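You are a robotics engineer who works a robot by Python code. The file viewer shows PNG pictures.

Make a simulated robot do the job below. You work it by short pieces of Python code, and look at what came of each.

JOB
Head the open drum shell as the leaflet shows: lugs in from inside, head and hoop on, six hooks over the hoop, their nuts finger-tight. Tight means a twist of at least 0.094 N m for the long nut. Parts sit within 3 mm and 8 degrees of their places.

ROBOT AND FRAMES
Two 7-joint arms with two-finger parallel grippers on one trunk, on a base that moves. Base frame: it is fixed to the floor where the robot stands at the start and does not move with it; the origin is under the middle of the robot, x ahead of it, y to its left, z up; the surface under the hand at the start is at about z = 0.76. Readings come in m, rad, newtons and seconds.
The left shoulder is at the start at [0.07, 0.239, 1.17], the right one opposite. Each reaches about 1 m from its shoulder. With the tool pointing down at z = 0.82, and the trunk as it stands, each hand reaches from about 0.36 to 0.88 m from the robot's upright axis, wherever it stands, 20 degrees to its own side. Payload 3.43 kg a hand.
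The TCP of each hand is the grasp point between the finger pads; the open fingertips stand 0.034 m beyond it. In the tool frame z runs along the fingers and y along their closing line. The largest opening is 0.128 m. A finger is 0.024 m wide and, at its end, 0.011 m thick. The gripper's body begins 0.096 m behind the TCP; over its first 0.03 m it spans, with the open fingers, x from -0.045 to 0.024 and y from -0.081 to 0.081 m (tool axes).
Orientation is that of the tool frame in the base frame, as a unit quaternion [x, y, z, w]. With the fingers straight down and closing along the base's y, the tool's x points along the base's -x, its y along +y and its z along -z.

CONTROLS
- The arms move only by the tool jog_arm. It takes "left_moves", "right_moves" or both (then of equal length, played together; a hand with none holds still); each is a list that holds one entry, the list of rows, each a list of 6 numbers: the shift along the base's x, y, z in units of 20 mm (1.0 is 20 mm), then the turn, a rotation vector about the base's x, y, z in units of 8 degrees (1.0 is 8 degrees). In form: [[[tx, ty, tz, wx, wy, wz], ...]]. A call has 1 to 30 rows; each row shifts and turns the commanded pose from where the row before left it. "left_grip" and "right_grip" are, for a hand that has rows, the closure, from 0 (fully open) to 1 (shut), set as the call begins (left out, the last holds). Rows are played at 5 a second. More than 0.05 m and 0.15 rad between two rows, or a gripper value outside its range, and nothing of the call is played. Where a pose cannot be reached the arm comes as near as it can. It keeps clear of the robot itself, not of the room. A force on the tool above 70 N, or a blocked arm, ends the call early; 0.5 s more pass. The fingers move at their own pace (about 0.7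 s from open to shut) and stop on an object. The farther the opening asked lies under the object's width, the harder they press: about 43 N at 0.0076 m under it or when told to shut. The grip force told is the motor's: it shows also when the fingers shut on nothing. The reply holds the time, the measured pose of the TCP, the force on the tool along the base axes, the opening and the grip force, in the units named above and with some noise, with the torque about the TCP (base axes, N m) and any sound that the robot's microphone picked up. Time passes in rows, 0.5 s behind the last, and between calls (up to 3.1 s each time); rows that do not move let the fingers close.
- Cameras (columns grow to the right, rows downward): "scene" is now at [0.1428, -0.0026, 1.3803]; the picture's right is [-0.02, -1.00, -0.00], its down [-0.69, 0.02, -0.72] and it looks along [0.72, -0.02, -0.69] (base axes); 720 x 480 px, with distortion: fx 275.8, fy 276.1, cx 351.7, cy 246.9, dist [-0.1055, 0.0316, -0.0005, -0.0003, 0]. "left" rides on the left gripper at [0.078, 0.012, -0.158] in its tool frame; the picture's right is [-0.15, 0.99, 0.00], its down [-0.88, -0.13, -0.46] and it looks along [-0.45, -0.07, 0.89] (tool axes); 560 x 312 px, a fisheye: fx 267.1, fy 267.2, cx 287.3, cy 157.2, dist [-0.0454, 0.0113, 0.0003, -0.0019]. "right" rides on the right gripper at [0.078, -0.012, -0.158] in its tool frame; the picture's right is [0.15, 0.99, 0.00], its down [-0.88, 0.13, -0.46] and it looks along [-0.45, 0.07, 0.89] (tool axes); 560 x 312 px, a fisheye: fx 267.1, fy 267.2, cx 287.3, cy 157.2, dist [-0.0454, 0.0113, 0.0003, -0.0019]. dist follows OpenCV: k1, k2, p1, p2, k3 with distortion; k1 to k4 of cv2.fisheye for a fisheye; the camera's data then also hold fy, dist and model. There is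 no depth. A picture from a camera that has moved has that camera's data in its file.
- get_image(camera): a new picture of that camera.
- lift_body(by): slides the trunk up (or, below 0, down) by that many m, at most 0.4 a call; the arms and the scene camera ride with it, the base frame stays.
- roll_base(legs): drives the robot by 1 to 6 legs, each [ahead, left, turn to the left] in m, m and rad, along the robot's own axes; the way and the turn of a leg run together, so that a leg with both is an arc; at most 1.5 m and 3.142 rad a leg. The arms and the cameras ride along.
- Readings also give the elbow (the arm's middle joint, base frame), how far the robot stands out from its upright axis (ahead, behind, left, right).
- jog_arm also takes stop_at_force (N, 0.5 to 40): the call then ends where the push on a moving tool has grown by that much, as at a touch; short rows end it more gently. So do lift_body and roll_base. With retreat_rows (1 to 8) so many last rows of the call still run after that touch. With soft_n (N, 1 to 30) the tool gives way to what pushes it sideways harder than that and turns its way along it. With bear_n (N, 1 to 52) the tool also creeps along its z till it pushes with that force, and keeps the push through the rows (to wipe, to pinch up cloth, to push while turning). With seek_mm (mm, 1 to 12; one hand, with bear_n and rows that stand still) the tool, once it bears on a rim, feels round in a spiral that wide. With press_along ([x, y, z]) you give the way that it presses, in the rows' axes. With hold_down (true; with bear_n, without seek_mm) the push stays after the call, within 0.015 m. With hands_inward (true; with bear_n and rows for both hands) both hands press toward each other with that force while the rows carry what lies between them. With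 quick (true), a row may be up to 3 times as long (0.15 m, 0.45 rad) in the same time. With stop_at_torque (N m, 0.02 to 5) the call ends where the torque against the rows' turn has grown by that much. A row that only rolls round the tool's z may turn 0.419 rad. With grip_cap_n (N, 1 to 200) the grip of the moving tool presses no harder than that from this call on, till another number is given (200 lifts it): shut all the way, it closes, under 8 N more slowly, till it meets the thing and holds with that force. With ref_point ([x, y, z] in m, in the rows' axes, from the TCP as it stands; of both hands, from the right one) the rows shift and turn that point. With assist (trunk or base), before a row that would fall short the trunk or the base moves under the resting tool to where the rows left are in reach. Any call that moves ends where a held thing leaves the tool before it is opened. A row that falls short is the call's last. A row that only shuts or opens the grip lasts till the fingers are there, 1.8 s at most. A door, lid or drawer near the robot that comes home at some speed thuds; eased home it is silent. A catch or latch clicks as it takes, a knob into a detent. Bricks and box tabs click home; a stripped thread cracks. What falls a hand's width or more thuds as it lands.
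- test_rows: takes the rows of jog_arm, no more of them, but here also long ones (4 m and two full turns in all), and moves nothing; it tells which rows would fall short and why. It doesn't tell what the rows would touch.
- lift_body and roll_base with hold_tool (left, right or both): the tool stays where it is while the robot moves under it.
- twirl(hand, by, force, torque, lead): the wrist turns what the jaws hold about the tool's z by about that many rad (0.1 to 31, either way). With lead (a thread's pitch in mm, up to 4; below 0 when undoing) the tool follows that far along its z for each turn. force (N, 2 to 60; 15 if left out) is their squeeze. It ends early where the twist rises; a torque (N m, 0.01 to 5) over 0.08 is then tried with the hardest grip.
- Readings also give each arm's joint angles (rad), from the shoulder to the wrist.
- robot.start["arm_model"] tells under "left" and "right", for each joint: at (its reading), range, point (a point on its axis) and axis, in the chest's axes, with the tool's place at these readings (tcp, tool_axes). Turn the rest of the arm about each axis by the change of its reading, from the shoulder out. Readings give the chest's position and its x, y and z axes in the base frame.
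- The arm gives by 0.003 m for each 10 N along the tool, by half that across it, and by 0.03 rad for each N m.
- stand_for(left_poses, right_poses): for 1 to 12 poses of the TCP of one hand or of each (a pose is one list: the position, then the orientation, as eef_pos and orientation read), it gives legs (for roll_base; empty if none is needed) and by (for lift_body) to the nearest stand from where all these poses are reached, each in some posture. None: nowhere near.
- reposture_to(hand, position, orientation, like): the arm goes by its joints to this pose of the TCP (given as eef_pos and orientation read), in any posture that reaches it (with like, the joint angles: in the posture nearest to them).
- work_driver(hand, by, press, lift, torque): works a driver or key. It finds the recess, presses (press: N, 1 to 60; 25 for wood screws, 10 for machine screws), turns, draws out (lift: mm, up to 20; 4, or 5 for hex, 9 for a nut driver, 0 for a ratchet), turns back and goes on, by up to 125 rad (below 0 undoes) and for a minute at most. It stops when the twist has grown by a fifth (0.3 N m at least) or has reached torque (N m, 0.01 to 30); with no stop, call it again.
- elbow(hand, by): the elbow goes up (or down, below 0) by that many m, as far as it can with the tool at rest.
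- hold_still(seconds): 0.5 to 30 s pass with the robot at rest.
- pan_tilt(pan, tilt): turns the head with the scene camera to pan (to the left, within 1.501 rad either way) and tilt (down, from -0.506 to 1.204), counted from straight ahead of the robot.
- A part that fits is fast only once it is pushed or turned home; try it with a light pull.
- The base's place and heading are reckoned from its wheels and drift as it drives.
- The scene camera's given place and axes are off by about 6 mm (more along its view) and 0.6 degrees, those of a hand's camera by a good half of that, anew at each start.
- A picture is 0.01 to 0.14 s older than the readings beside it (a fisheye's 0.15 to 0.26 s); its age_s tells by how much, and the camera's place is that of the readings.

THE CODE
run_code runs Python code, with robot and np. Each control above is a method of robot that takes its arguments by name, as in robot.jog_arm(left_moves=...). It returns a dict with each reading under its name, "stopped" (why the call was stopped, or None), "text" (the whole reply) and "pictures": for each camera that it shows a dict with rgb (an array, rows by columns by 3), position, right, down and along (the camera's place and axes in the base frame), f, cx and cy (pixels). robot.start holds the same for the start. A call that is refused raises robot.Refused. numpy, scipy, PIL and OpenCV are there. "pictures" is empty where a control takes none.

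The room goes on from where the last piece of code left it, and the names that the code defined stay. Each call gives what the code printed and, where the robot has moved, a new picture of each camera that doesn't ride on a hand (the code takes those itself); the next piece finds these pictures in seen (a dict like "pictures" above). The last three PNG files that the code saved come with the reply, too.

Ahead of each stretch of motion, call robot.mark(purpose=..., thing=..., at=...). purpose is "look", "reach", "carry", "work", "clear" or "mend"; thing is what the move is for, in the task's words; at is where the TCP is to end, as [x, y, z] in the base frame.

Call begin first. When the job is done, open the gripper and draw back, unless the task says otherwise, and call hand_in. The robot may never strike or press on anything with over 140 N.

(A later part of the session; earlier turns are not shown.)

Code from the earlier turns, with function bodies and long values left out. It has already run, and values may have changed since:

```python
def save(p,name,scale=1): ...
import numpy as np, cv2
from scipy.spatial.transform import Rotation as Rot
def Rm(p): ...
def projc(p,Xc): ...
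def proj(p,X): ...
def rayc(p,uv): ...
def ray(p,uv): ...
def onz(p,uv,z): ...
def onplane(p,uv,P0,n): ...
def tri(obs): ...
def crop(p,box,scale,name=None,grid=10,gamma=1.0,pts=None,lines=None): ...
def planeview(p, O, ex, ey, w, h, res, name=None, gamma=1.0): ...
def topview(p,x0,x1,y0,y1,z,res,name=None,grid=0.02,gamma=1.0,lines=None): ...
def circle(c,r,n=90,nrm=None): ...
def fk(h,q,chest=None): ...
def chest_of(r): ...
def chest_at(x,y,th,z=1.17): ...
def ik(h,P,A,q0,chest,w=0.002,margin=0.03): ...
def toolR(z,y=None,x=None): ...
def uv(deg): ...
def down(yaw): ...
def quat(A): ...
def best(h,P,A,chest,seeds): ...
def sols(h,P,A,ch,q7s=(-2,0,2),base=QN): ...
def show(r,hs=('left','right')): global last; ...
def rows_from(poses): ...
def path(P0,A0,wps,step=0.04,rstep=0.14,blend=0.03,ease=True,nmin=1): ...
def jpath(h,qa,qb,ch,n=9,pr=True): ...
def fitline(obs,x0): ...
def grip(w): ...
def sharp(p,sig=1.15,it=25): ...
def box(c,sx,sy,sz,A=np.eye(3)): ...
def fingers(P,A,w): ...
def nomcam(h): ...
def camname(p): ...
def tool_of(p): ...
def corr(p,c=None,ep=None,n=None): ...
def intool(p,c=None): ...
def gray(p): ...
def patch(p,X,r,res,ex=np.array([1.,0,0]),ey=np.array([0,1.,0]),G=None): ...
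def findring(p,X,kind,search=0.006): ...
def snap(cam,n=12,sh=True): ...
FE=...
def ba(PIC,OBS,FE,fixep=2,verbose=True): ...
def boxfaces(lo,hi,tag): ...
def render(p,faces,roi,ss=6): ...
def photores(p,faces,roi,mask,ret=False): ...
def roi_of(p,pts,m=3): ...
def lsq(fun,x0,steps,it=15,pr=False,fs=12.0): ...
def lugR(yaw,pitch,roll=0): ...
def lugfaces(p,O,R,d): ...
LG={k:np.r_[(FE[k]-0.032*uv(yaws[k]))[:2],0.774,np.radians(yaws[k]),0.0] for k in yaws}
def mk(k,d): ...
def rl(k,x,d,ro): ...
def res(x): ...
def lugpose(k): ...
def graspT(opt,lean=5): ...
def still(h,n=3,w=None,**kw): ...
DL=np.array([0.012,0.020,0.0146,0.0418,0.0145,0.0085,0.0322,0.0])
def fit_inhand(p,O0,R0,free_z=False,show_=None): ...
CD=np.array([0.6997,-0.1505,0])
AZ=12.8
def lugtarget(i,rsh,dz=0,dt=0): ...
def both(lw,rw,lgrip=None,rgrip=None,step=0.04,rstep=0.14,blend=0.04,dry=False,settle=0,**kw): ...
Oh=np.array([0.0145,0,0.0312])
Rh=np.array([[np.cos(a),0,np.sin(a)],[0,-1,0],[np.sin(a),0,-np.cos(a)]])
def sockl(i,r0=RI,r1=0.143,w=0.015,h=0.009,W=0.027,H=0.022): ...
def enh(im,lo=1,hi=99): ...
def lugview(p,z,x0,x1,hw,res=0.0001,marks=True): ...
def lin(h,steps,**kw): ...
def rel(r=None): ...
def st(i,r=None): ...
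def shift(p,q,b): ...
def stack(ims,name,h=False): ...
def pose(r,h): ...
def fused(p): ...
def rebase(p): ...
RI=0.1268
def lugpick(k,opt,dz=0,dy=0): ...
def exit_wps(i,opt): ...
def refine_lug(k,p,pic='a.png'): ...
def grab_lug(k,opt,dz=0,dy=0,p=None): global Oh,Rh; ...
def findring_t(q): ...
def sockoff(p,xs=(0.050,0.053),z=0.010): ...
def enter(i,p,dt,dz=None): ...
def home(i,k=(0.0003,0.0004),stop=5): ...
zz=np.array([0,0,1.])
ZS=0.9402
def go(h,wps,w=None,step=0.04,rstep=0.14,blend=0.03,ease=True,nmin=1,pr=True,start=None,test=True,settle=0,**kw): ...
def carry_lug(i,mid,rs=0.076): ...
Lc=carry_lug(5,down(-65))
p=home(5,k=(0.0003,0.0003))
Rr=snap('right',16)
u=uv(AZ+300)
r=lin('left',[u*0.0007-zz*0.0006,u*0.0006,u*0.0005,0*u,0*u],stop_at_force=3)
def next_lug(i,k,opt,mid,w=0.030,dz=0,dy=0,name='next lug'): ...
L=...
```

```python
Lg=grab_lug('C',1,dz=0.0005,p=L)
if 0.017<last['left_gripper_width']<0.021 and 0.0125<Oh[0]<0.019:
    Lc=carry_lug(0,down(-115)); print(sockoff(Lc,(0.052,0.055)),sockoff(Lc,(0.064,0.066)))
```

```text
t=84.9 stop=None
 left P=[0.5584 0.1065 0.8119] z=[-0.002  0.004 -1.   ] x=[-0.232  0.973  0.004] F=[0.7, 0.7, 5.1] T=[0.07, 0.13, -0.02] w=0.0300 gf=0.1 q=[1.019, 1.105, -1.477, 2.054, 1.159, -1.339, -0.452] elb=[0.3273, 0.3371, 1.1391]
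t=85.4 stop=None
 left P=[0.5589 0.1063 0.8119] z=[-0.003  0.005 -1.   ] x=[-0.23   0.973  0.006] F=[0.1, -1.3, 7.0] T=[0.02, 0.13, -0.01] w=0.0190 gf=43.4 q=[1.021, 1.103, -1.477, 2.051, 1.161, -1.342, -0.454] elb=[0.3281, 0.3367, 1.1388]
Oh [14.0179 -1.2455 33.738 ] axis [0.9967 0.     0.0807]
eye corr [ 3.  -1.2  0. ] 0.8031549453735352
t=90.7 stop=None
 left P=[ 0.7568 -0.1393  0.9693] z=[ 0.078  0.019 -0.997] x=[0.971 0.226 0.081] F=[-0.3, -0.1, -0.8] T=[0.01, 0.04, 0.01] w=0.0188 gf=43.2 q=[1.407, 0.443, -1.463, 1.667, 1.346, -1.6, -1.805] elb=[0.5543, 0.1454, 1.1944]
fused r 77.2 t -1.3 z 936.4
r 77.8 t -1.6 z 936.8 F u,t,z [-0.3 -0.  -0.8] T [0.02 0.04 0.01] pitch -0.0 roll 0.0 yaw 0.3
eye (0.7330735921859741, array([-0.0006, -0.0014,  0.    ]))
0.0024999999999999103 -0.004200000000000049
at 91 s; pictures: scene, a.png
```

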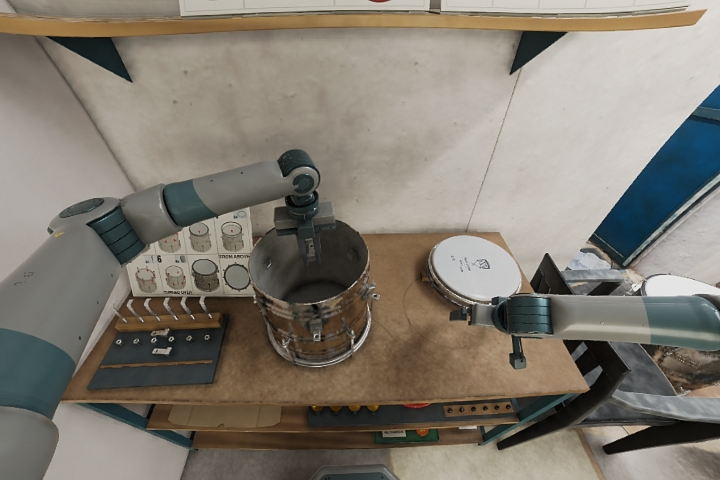

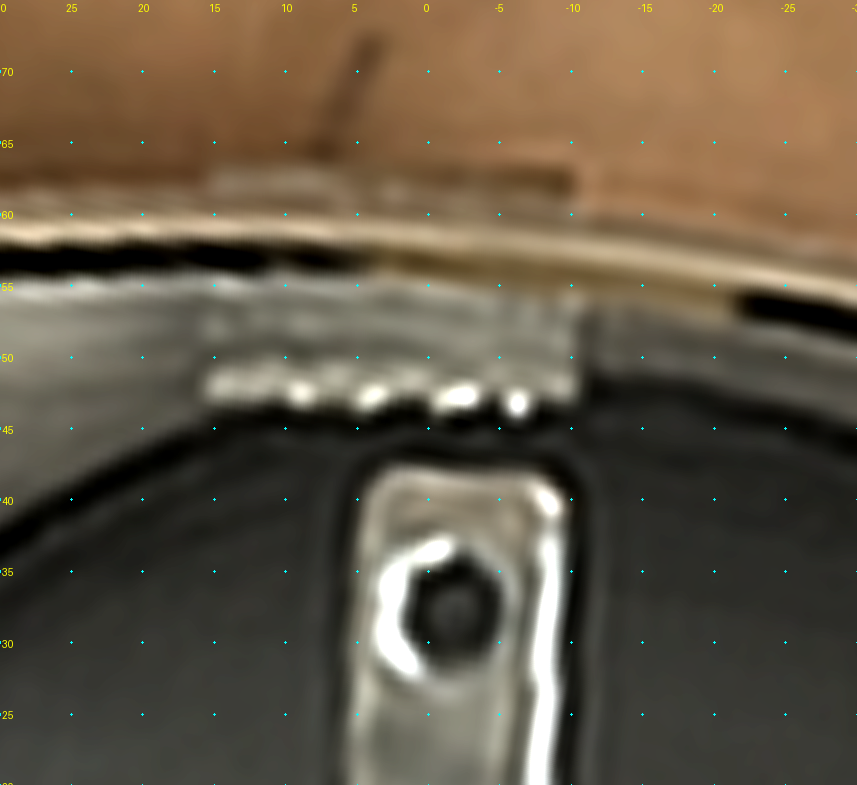

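```python
a=lugview(Lc,0.0042,-0.02,0.05,0.02,0.00007); 
q=intool(Lc); b=crop(q,(230,50,330,150),10,gamma=0.7,lines=[np.r_[f[1],f[1][:1]] for f in lugfaces(q,Oh,Rh,DL) if f[0] in('s+z','h+z','eye')])
stack([a,b],'a.png',True)
```

```text
at 91 s; pictures: a.png
```

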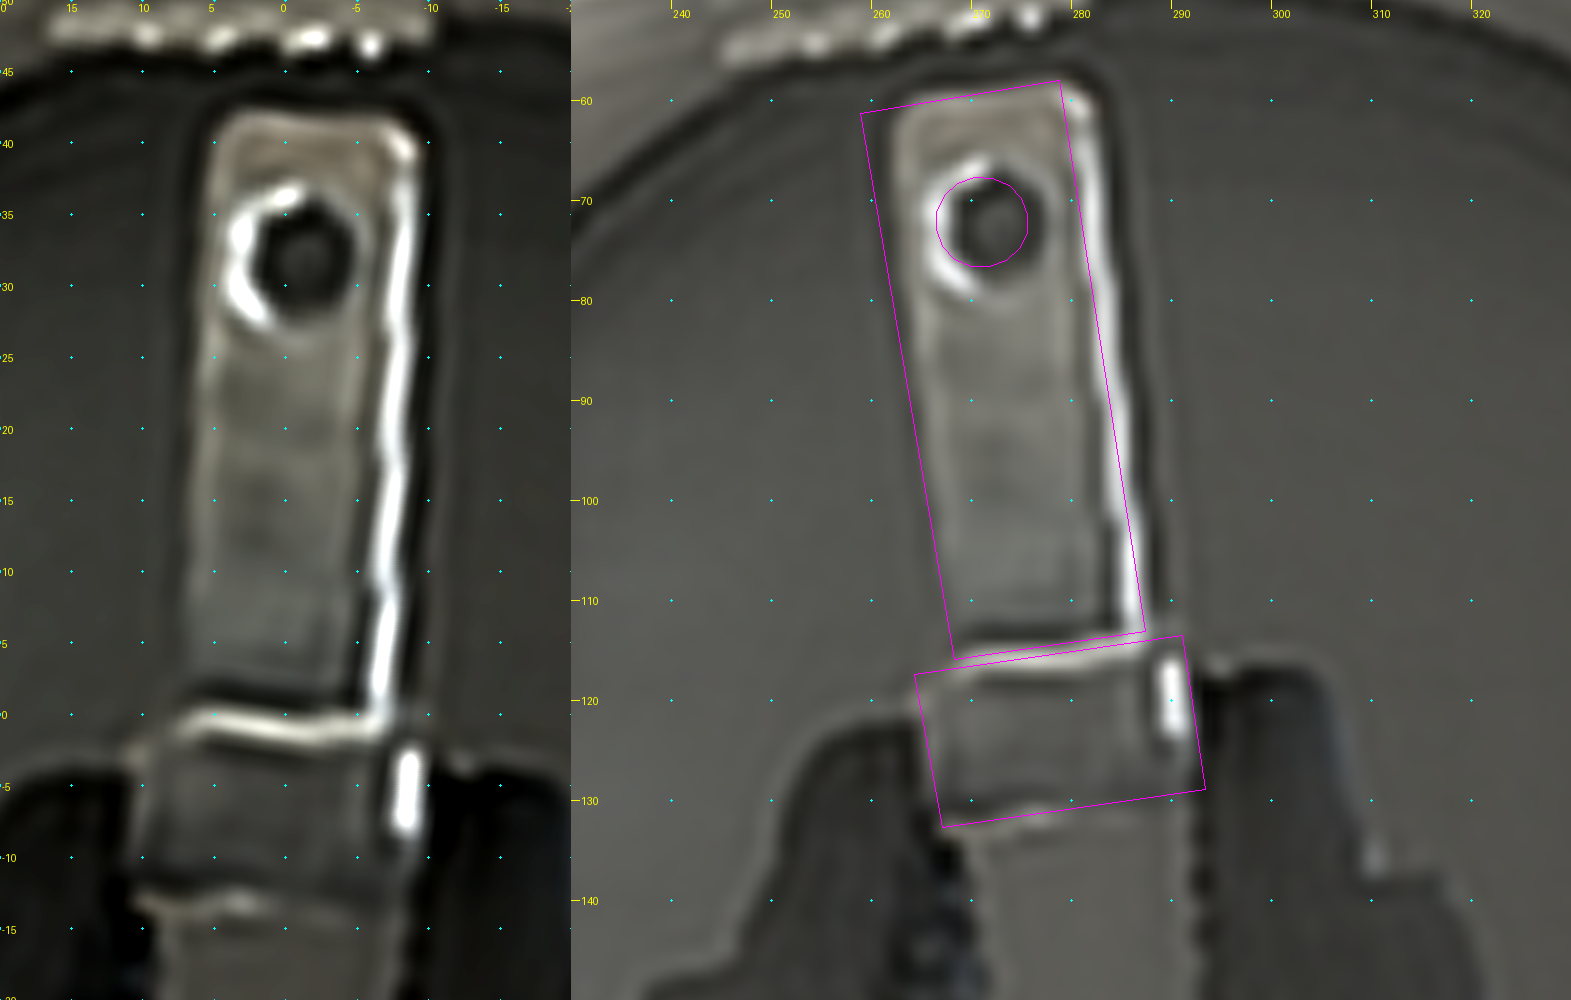

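```python
def enter2(i,p,dt,dz,dyaw,gap):
    u=uv(AZ+60*i); tt=uv(AZ+60*i+90); P,A=fused(p); tip=P+A@(Oh+Rh@[0.042,0,0])
    robot.mark(purpose='work',thing='push the lug through its socket',at=lugtarget(i,RI)[0].tolist())
    Z=Rot.from_euler('z',dyaw,degrees=True).as_matrix(); d0=(tip+Z@(P-tip))-P+tt*dt+[0,0,dz]
    steps=[d0,u*max(gap-0.0025,0)]+[u*0.001]*6+[u*0.002]*3+[0*u]*2
    rows=[[float(v) for v in np.r_[s/0.02,0,0,(dyaw/8 if k==0 else 0)]] for k,s in enumerate(steps)]
    r=robot.jog_arm(left_moves=[rows],stop_at_force=4); show(r,['left']); st(i); print(r.get('left_mean force'))
    p=snap('left',16); lugview(p,0.010,0.0,0.065,0.03,0.0001).save('a.png'); return p
Rh=Rh@lugR(np.radians(-3),0); Oh=Oh-Rh[:,0]*0.0004
p=enter2(0,Lc,0.0047,0.0032,2.3,0.0048)
```

```text
t=93.5 stop=None
 left P=[ 0.7686 -0.1348  0.9718] z=[ 0.07   0.021 -0.997] x=[0.963 0.259 0.073] F=[-0.7, -1.7, -2.8] T=[-0.1, 0.13, -0.14] w=0.0188 gf=43.4 q=[1.419, 0.435, -1.47, 1.616, 1.36, -1.595, -1.81] elb=[0.5546, 0.1399, 1.1999]
r 89.7 t 0.9 z 939.1 F u,t,z [-1.1 -1.5 -2.8] T [-0.07  0.15 -0.14] pitch -0.5 roll 0.1 yaw -0.7
[-0.37, -1.25, -2.45]
at 94 s; pictures: scene, a.png
```

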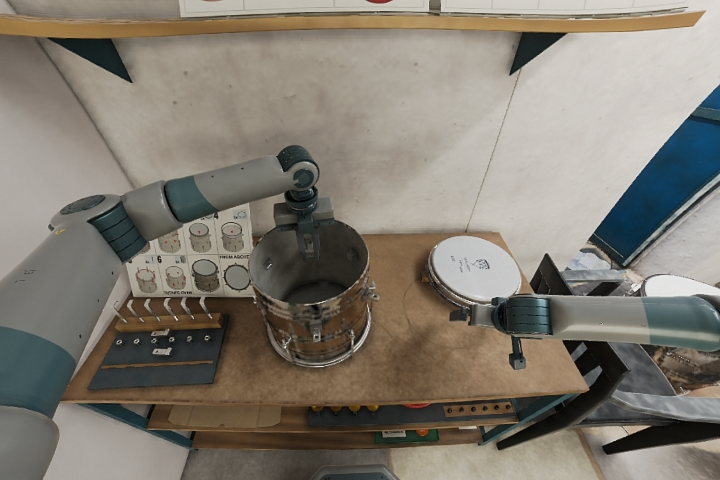

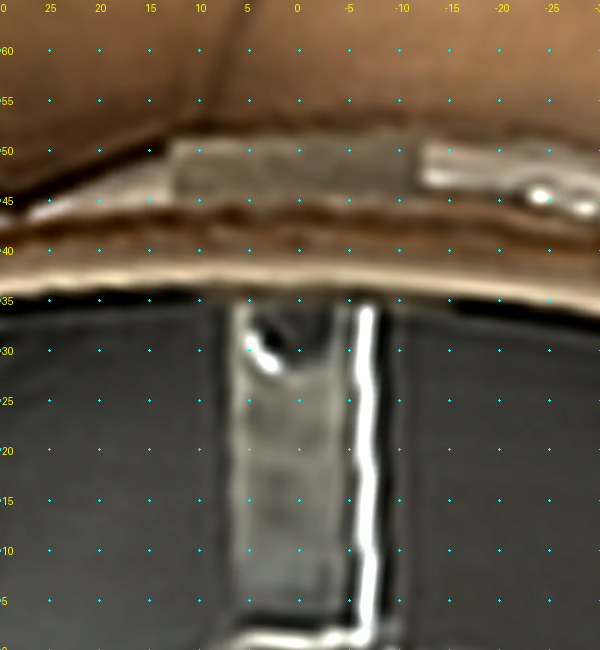

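```python
def home(i,rem,k=(0.0004,0.0004),stop=5):
    u=uv(AZ+60*i); tt=uv(AZ+60*i+90); F=np.array(last.get('left_mean force',last['left_ft_force']))+[0,0,0.5]
    d=tt*np.clip((F@tt)*k[0],-0.0015,0.0015)+np.array([0,0,np.clip(F[2]*k[1],-0.002,0.002)])
    n=int(np.ceil((rem-0.003)/0.004))
    r=lin('left',[d+u*0.0005]+[u*(rem-0.003)/n]*n+[u*0.0008]*7+[0*u]*2,stop_at_force=stop); st(i)
    p=snap('left'); lugview(p,0.010,-0.02,0.06,0.03,0.0001).save('a.png'); return p
p=home(0,0.035)
```

```text
t=97.3 stop=stopped in row 16 (left hand): the force on the tool changed by as much as was asked; the commanded pose now lies on the row's line, as far along as the tool got
 left P=[ 0.8025 -0.1278  0.972 ] z=[ 0.074  0.022 -0.997] x=[0.962 0.263 0.077] F=[-1.9, -1.1, -0.9] T=[-0.02, 0.04, -0.04] w=0.0188 gf=42.8 q=[1.424, 0.4, -1.463, 1.482, 1.354, -1.581, -1.908] elb=[0.5631, 0.1293, 1.1998]
{'stopped in row 16 (left hand)': "the force on the tool changed by as much as was asked; the commanded pose now lies on the row's line, as far along as the tool got"}
r 124.4 t 0.2 z 939.4 F u,t,z [-2.1 -0.7 -0.9] T [-0.01  0.04 -0.04] pitch -0.2 roll 0.1 yaw -0.5
at 97 s; pictures: scene, a.png
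```

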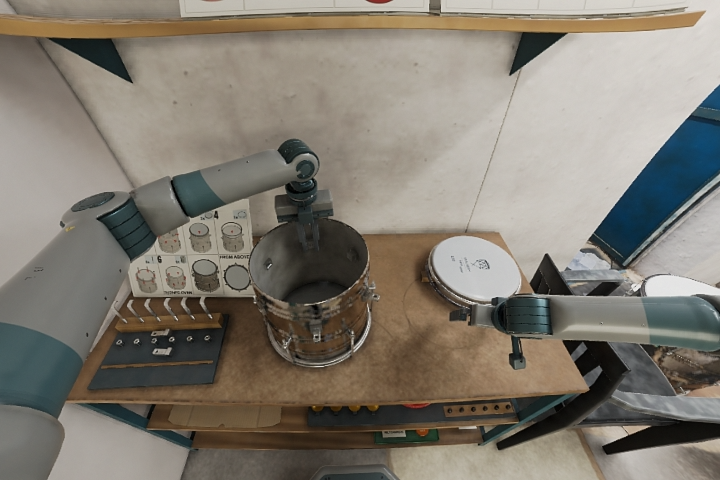

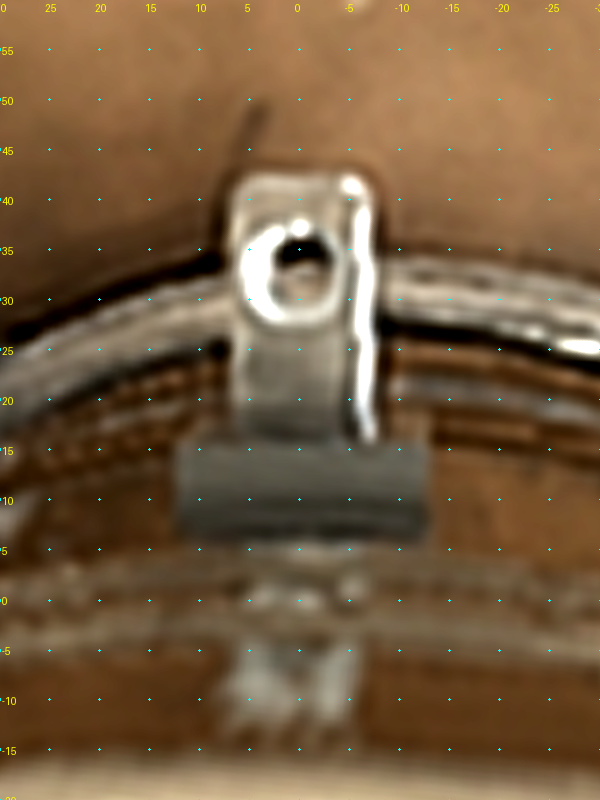

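```python
CD=np.array([0.6988,-0.1507,0]); RI=0.126
L=next_lug(0,'D',1,down(-125),w=0.027,name='fifth lug')
print([(f,np.round((findring(L,FE[f],'nut',0.005)[2]-FE[f])[:2]*1000,1).tolist()) for f in['N3','N4']])
crop(L,(200,0,460,200),5,'b.png',gamma=0.7)
```

```text
t=97.8 stop=None
 left P=[ 0.802  -0.1247  0.9718] z=[ 0.073  0.024 -0.997] x=[0.962 0.263 0.077] F=[-1.1, 0.2, 0.1] T=[0.0, 0.01, 0.01] w=0.0269 gf=0.1 q=[1.424, 0.401, -1.463, 1.48, 1.356, -1.581, -1.909] elb=[0.5631, 0.1293, 1.1998]
t=102.6 stop=None
 left P=[0.5437 0.2182 0.8441] z=[ 0.    -0.003 -1.   ] x=[-0.052  0.999 -0.003] F=[0.6, 0.5, -0.3] T=[-0.01, -0.01, 0.0] w=0.0269 gf=0.0 q=[1.101, 1.314, -1.517, 1.963, 1.297, -1.246, -0.93] elb=[0.2608, 0.3688, 1.191]
D moved [ 1.8 -0.9] yaw -1.0 rms 22.6
[('N3', [4.8, 0.8]), ('N4', [2.2, 0.2])]
at 103 s; pictures: scene, a.png, b.png
```

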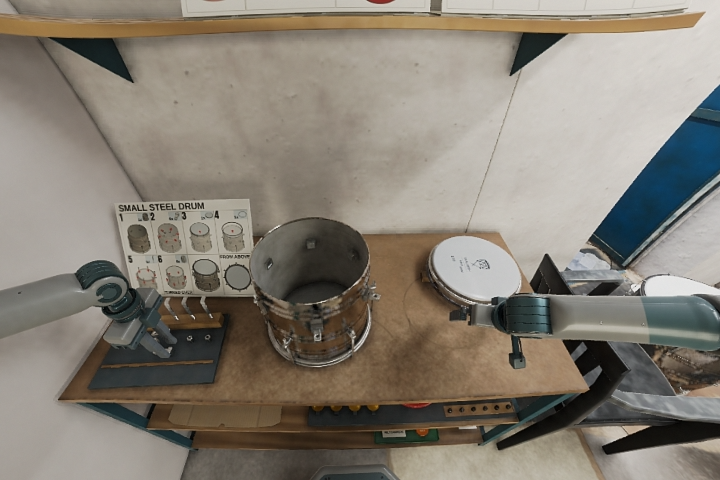

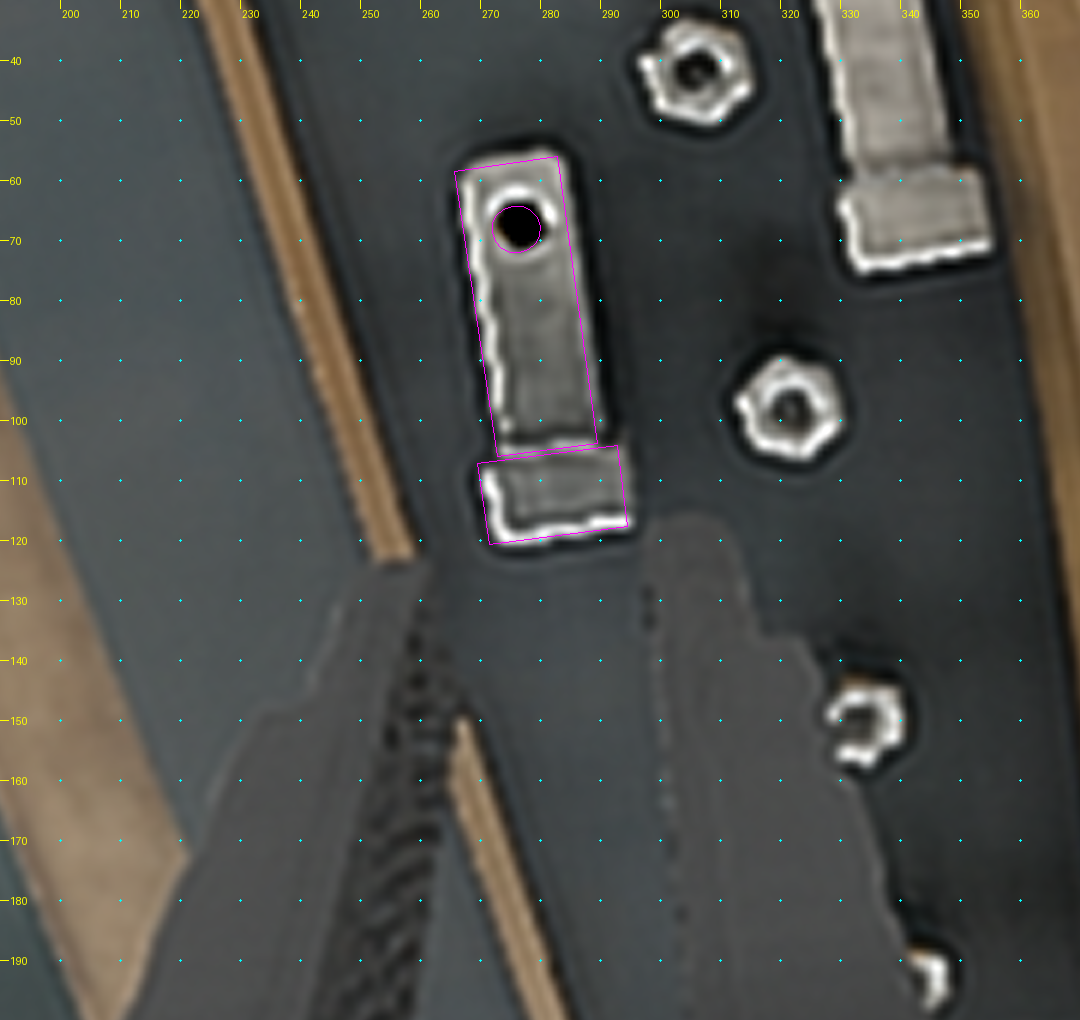

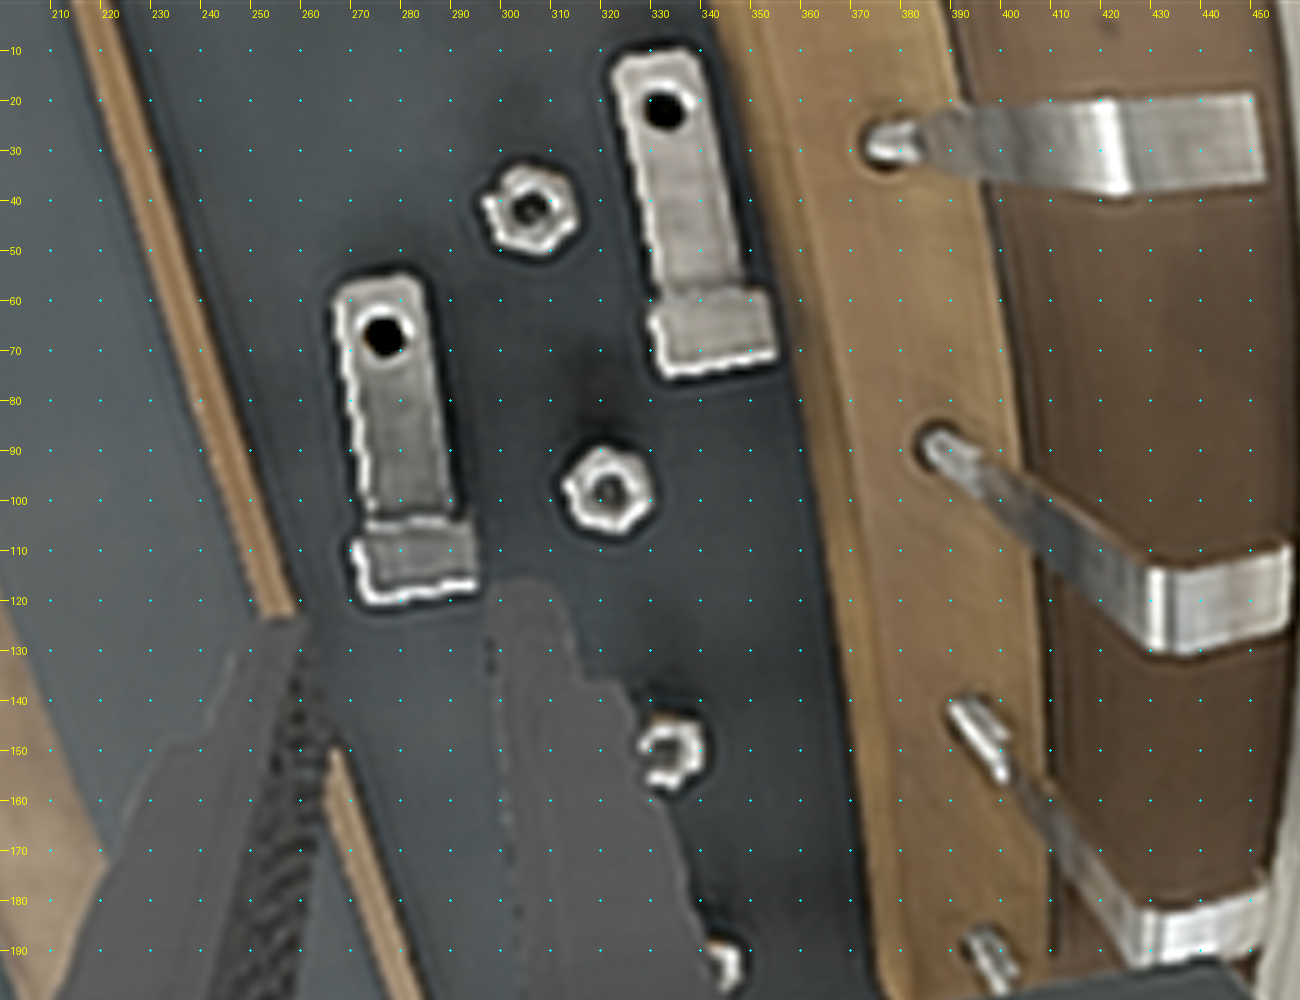

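```python
LD=L
Pg,Ag=lugpick('D',1)
fl=lambda P,A,w:[f for s in(1,-1) for f in box(P+A@[0,s*(w/2+0.0055),0.034],0.024,0.011,0.0001,A)[:1]]
a=topview(L,0.49,0.63,0.18,0.33,0.7765,0.0002,grid=0.01,gamma=0.7,lines=fl(Pg,Ag,0.027)); b=topview(L,0.49,0.63,0.18,0.33,0.785,0.0002,grid=0.01,gamma=0.7,lines=fl(Pg,Ag,0.027)); stack([a,b],'a.png',True)
```

```text
at 103 s; pictures: a.png
```

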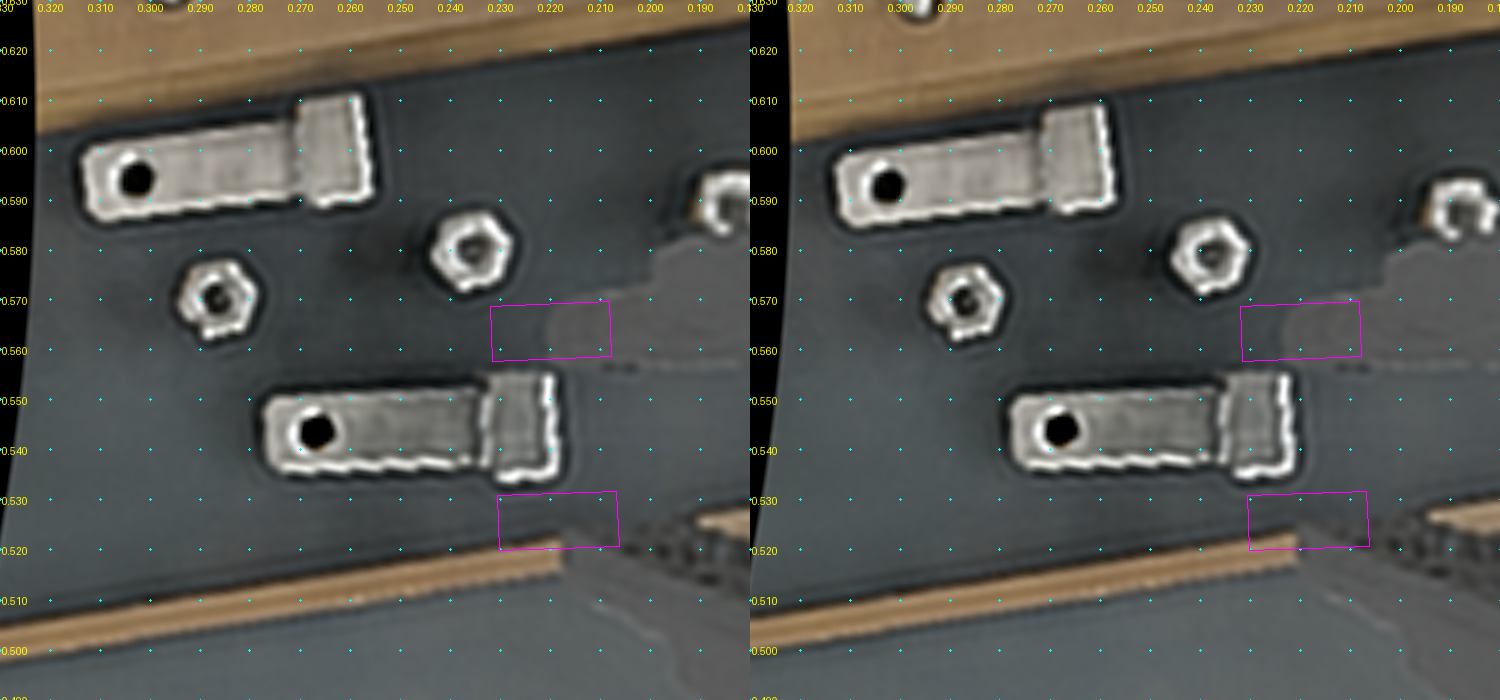

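```python
LG['D'][1]+=0.0012; LG['D'][0]+=0.0003
Lg=grab_lug('D',1,dz=0.0048,p=L)
```

```text
t=103.7 stop=None
 left P=[0.5441 0.2205 0.812 ] z=[ 0.    -0.003 -1.   ] x=[-0.042  0.999 -0.003] F=[0.6, 0.9, 0.0] T=[0.03, 0.03, -0.02] w=0.0269 gf=0.0 q=[1.072, 1.292, -1.538, 1.923, 1.274, -1.201, -0.946] elb=[0.2646, 0.3671, 1.1774]
t=104.2 stop=None
 left P=[0.544  0.2206 0.8118] z=[-0.003  0.008 -1.   ] x=[-0.034  0.999  0.009] F=[1.0, -0.3, 0.3] T=[-0.01, -0.01, 0.01] w=0.0190 gf=42.9 q=[1.073, 1.29, -1.539, 1.925, 1.265, -1.208, -0.946] elb=[0.265, 0.3607, 1.1775]
Oh [14.7115  0.5259 33.6434] axis [0.9966 0.     0.0829]
eye corr [-0.2 -0.2  0. ] 0.8589228391647339
at 104 s; pictures: scene, a.png
```

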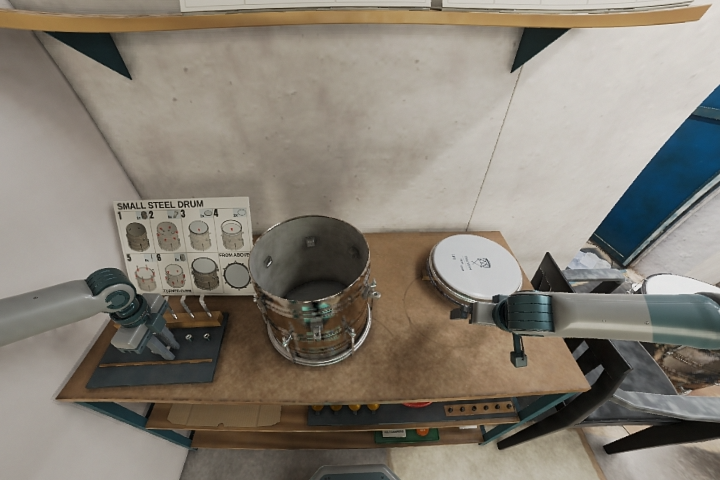

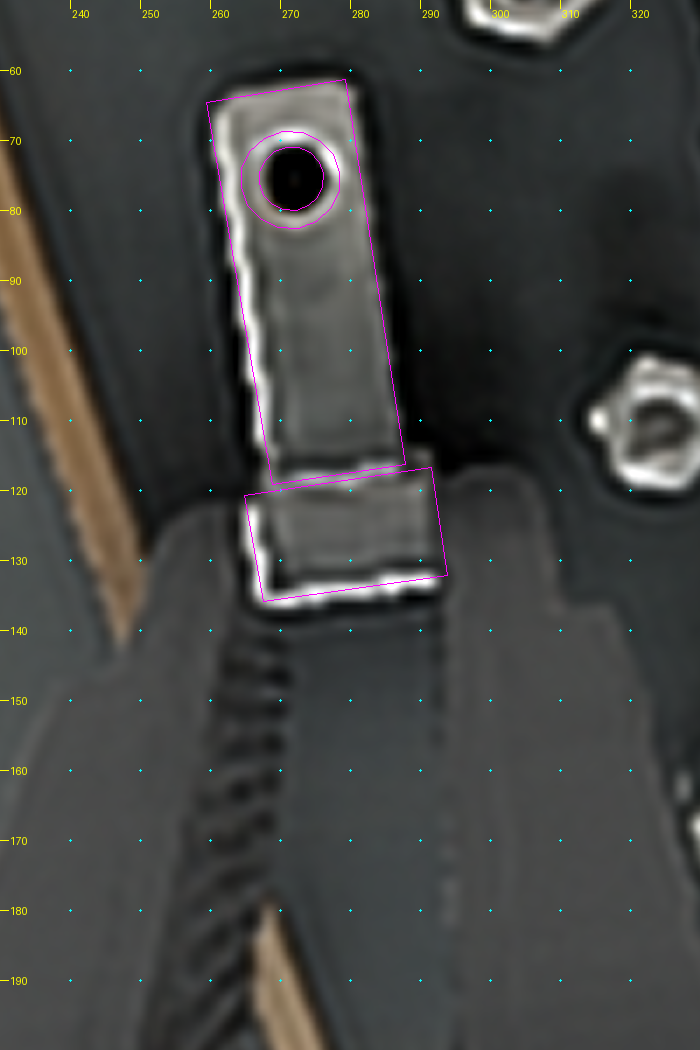

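```python
ZS=0.9398
Lc=carry_lug(1,down(-100)); print(sockoff(Lc,(0.052,0.055)),sockoff(Lc,(0.063,0.065)))
```

```text
t=109.2 stop=None
 left P=[ 0.7174 -0.0951  0.9725] z=[ 0.028  0.076 -0.997] x=[0.287 0.954 0.081] F=[0.2, 0.2, -0.3] T=[-0.04, 0.02, 0.0] w=0.0190 gf=42.8 q=[1.461, 0.538, -1.52, 1.784, 1.417, -1.641, -0.726] elb=[0.5366, 0.1791, 1.2089]
fused r 75.5 t -1.3 z 940.1
r 75.8 t -1.3 z 940.2 F u,t,z [ 0.3 -0.1 -0.3] T [0.01 0.04 0.  ] pitch -0.1 roll -0.3 yaw 0.4
eye (0.6692187190055847, array([ 0.    , -0.0002,  0.    ]))
0.0024999999999999103 0.003199999999999906
at 109 s; pictures: scene, a.png
```

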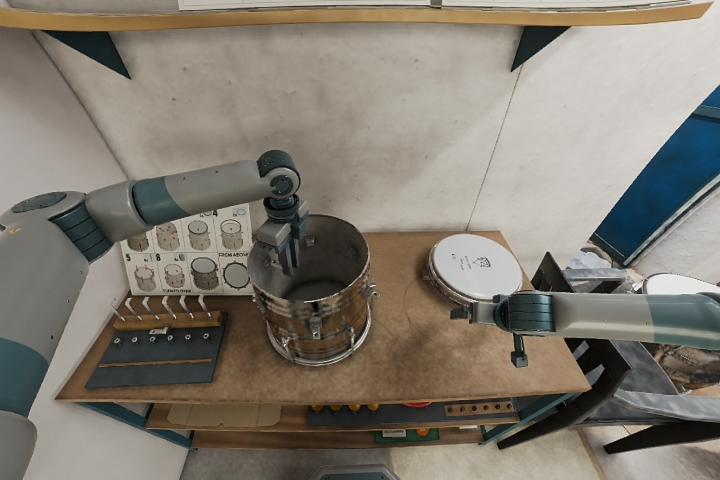

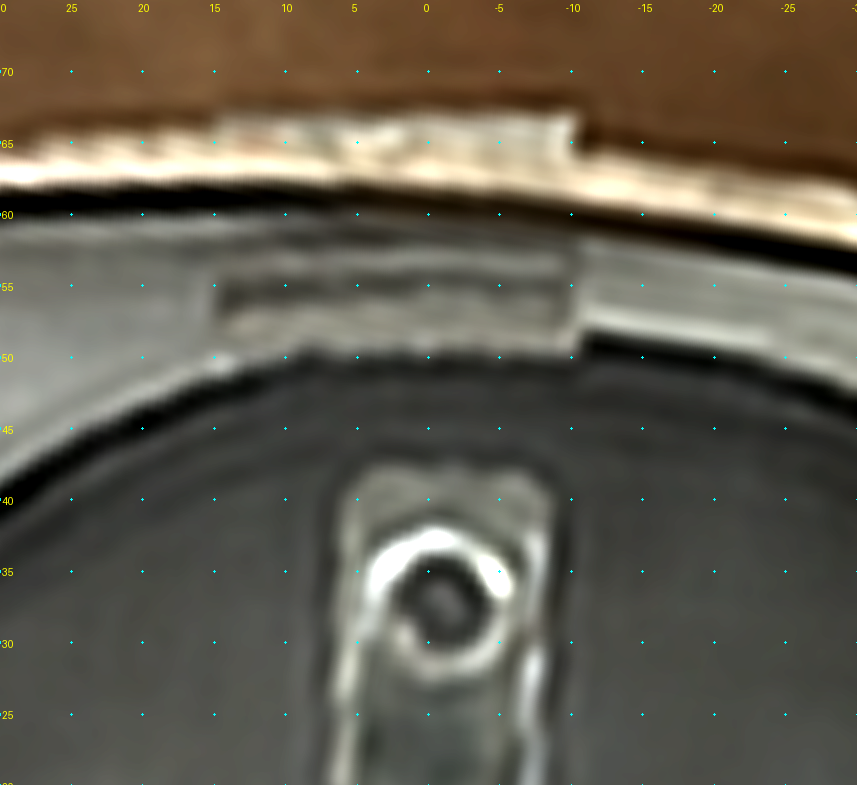

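```python
p=enter2(1,Lc,0.0029,0.0,0.3,0.0085)
```

```text
t=112.0 stop=None
 left P=[ 0.7194 -0.0787  0.9721] z=[ 0.028  0.076 -0.997] x=[0.287 0.954 0.081] F=[0.3, -1.0, -0.5] T=[-0.01, -0.01, -0.05] w=0.0190 gf=42.7 q=[1.463, 0.569, -1.531, 1.78, 1.415, -1.625, -0.761] elb=[0.5294, 0.1878, 1.2128]
r 92.0 t 1.6 z 939.8 F u,t,z [-0.9 -0.6 -0.5] T [-0.01  0.01 -0.05] pitch -0.1 roll -0.3 yaw 0.4
[-0.04, -0.01, -0.24]
at 112 s; pictures: scene, a.png
```

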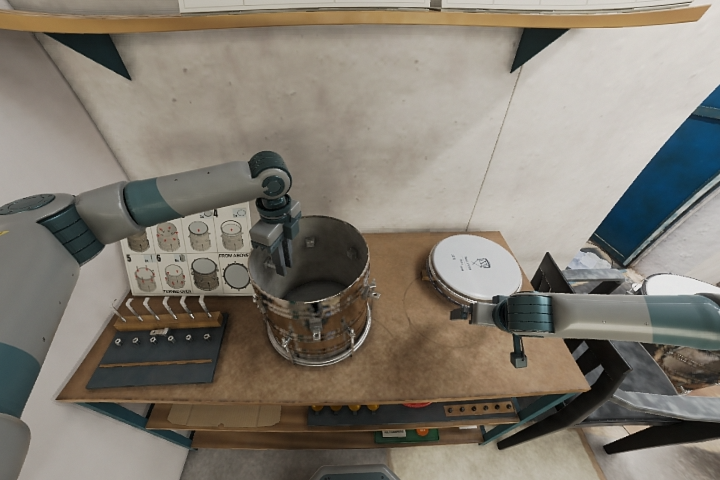

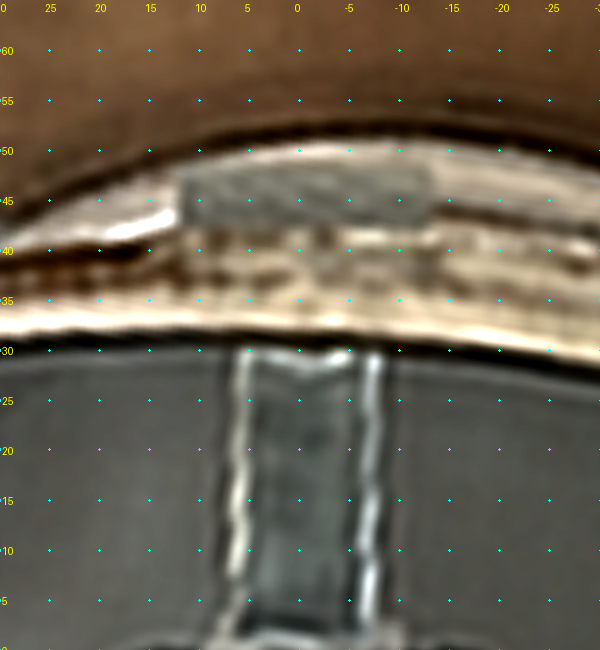

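```python
p=home(1,0.0328,k=(0,0))
O=rel(); 
if last['stopped'] and (O-CD)@uv(AZ+60)>0.1225:
    import shutil; shutil.copy('a.png','b.png')
    LG['E'][:2]=[0.598,0.2705]; LG['E'][3]=np.radians(98.3)
    def endgrip(k):
        x=LG[k]; a=np.degrees(x[3]); return np.r_[(x[:3]+0.0149*uv(a)+0.003*uv(a+90))[:2],0.8085],down(a-90)
    Pg,Ag=endgrip('E')
    robot.mark(purpose='clear',thing='lug in its socket',at=exit_wps(1,1)[-1][0].tolist())
    r=still('left',1,w=0.030)
    robot.mark(purpose='reach',thing='last lug, by its ends',at=Pg.tolist())
    ew=exit_wps(1,1)
    r=go('left',ew[:2],blend=0.02,ease=False,pr=False) if False else None
    r=go('left',ew+[([0.62,0.08,1.085],down(-50)),(Pg+[0,0,0.13],Ag),(Pg+[0,0,0.04],Ag)],blend=0.02,settle=2)
    L=rebase(snap('left')); refine_lug('E',L)
    Pg,Ag=endgrip('E')
    topview(L,0.55,0.64,0.21,0.35,0.785,0.00015,'c.png',grid=0.01,gamma=0.7,lines=fl(Pg,Ag,0.062))
```

```text
t=115.9 stop=stopped in row 17 (left hand): the force on the tool changed by as much as was asked; the commanded pose now lies on the row's line, as far along as the tool got
 left P=[ 0.7303 -0.0466  0.9712] z=[ 0.031  0.073 -0.997] x=[0.287 0.955 0.078] F=[0.1, -2.4, -0.5] T=[-0.03, 0.01, -0.01] w=0.0190 gf=43.0 q=[1.459, 0.616, -1.524, 1.749, 1.414, -1.618, -0.838] elb=[0.519, 0.2103, 1.2113]
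{'stopped in row 17 (left hand)': "the force on the tool changed by as much as was asked; the commanded pose now lies on the row's line, as far along as the tool got"}
r 125.8 t 0.6 z 938.8 F u,t,z [-2.3 -0.8 -0.5] T [ 0.    0.03 -0.01] pitch -0.3 roll -0.5 yaw 0.4
t=116.4 stop=None
 left P=[ 0.7298 -0.0458  0.9716] z=[ 0.028  0.073 -0.997] x=[0.287 0.955 0.078] F=[-0.4, -0.5, 0.5] T=[0.03, -0.03, -0.03] w=0.0300 gf=0.1 q=[1.461, 0.618, -1.524, 1.747, 1.415, -1.618, -0.84] elb=[0.519, 0.2103, 1.2113]
t=122.0 stop=None
 left P=[0.5921 0.2853 0.8492] z=[ 0.002  0.    -1.   ] x=[-0.99  -0.144 -0.002] F=[-1.5, 1.1, -0.6] T=[0.01, -0.03, 0.0] w=0.0300 gf=0.1 q=[1.204, 1.274, -1.56, 1.705, 1.412, -1.244, 0.496] elb=[0.2791, 0.3622, 1.1962]
E moved [-0.2 -1.5] yaw -2.7 rms 17.3
at 122 s; pictures: scene, b.png, a.png, c.png
```

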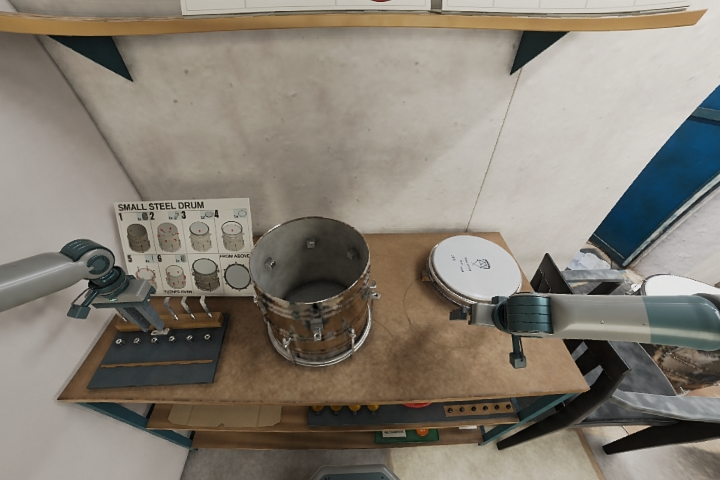

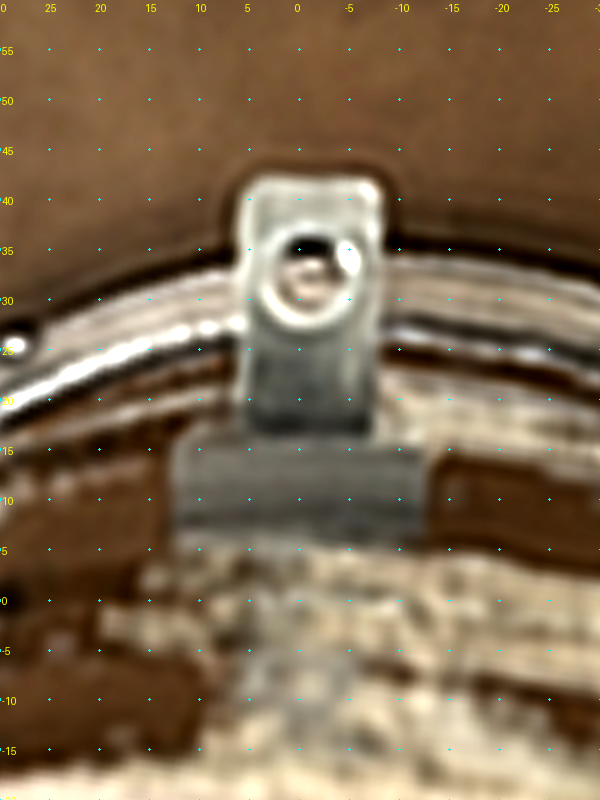

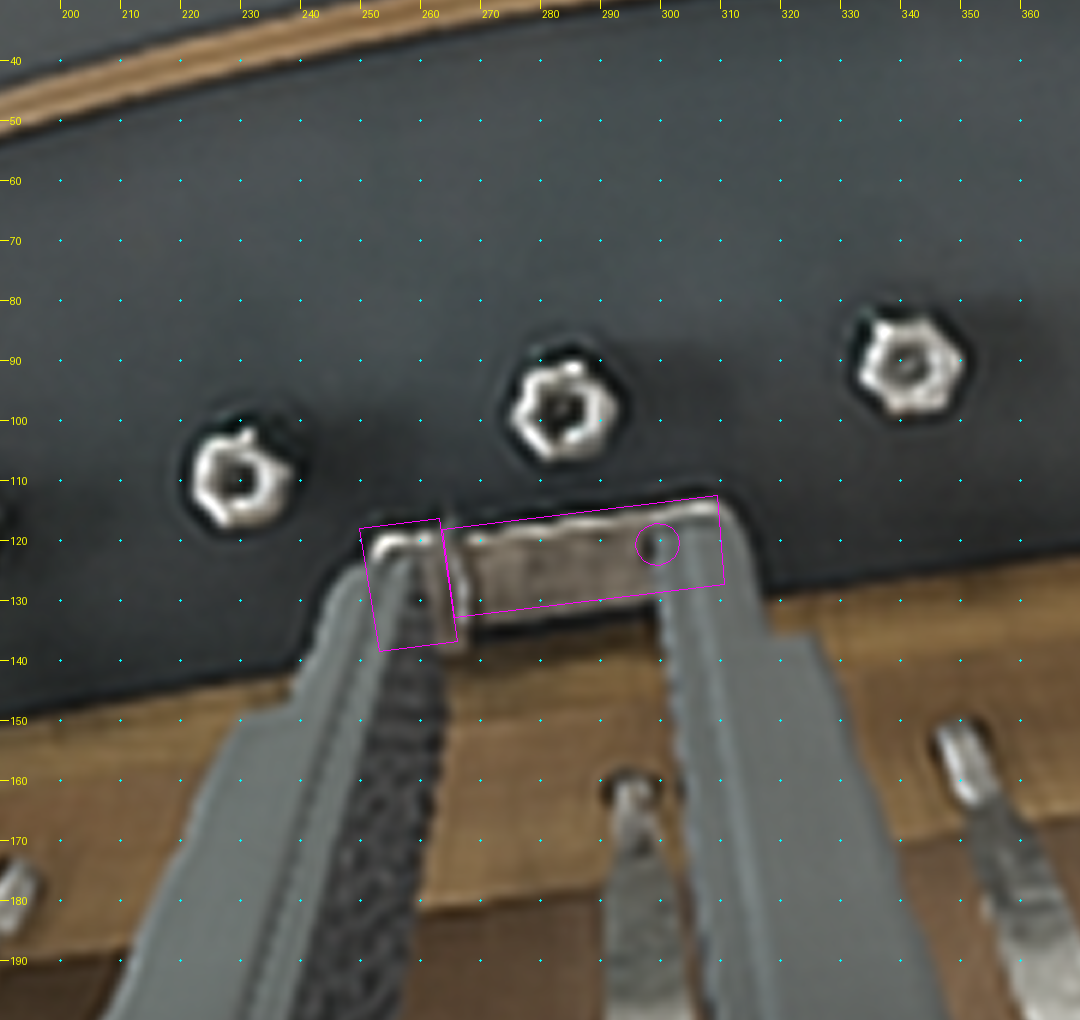

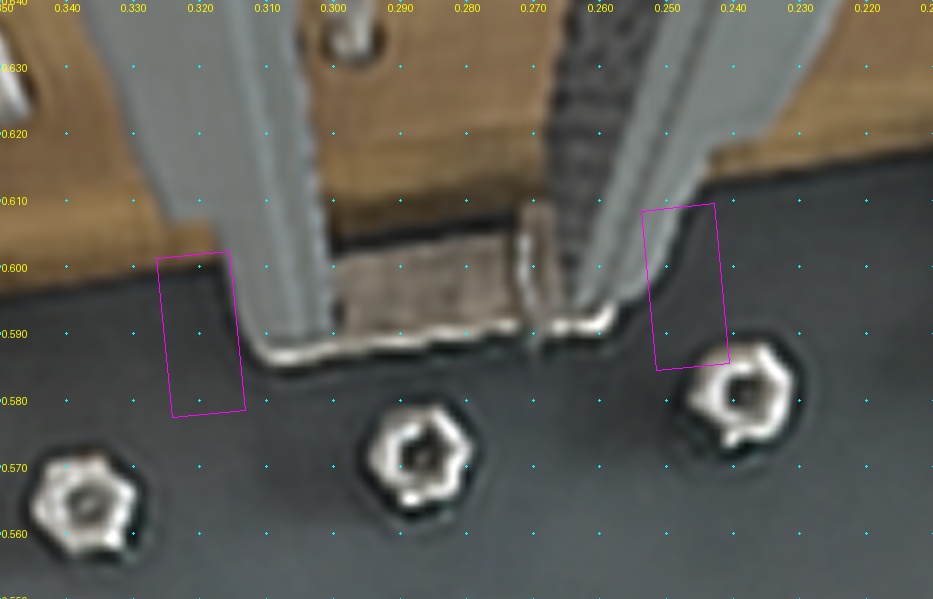

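```python
Pg=np.array([0.595,0.2853,0.8090]); Ag=down(9)
r=go('left',[(Pg+[0,0,0.02],Ag),(Pg,Ag)],w=0.061,step=0.012,blend=0.005,start=fused(L))
p=snap('left'); crop(p,(200,60,380,200),6,'a.png',gamma=0.8)
if abs(r['left_ft_force'][2])<3:
    r=still('left',1,w=0.0); p=snap('left'); crop(p,(200,60,380,200),6,'b.png',gamma=0.8); print(fused(p)[0])
```

```text
t=123.3 stop=None
 left P=[0.5959 0.2847 0.8093] z=[-0.002 -0.002 -1.   ] x=[-0.988 -0.156  0.002] F=[0.2, 0.7, -0.3] T=[-0.02, 0.03, -0.02] w=0.0608 gf=0.1 q=[1.138, 1.23, -1.571, 1.639, 1.389, -1.175, 0.499] elb=[0.293, 0.3558, 1.181]
t=124.3 stop=None
 left P=[0.5956 0.2844 0.8088] z=[-0.004 -0.004 -1.   ] x=[-0.988 -0.156  0.004] F=[0.6, -0.2, -0.3] T=[-0.02, 0.0, -0.02] w=0.0537 gf=42.6 q=[1.138, 1.23, -1.571, 1.637, 1.393, -1.175, 0.497] elb=[0.2943, 0.3574, 1.1781]
[0.5961 0.2842 0.8084]
at 124 s; pictures: scene, a.png, b.png
```

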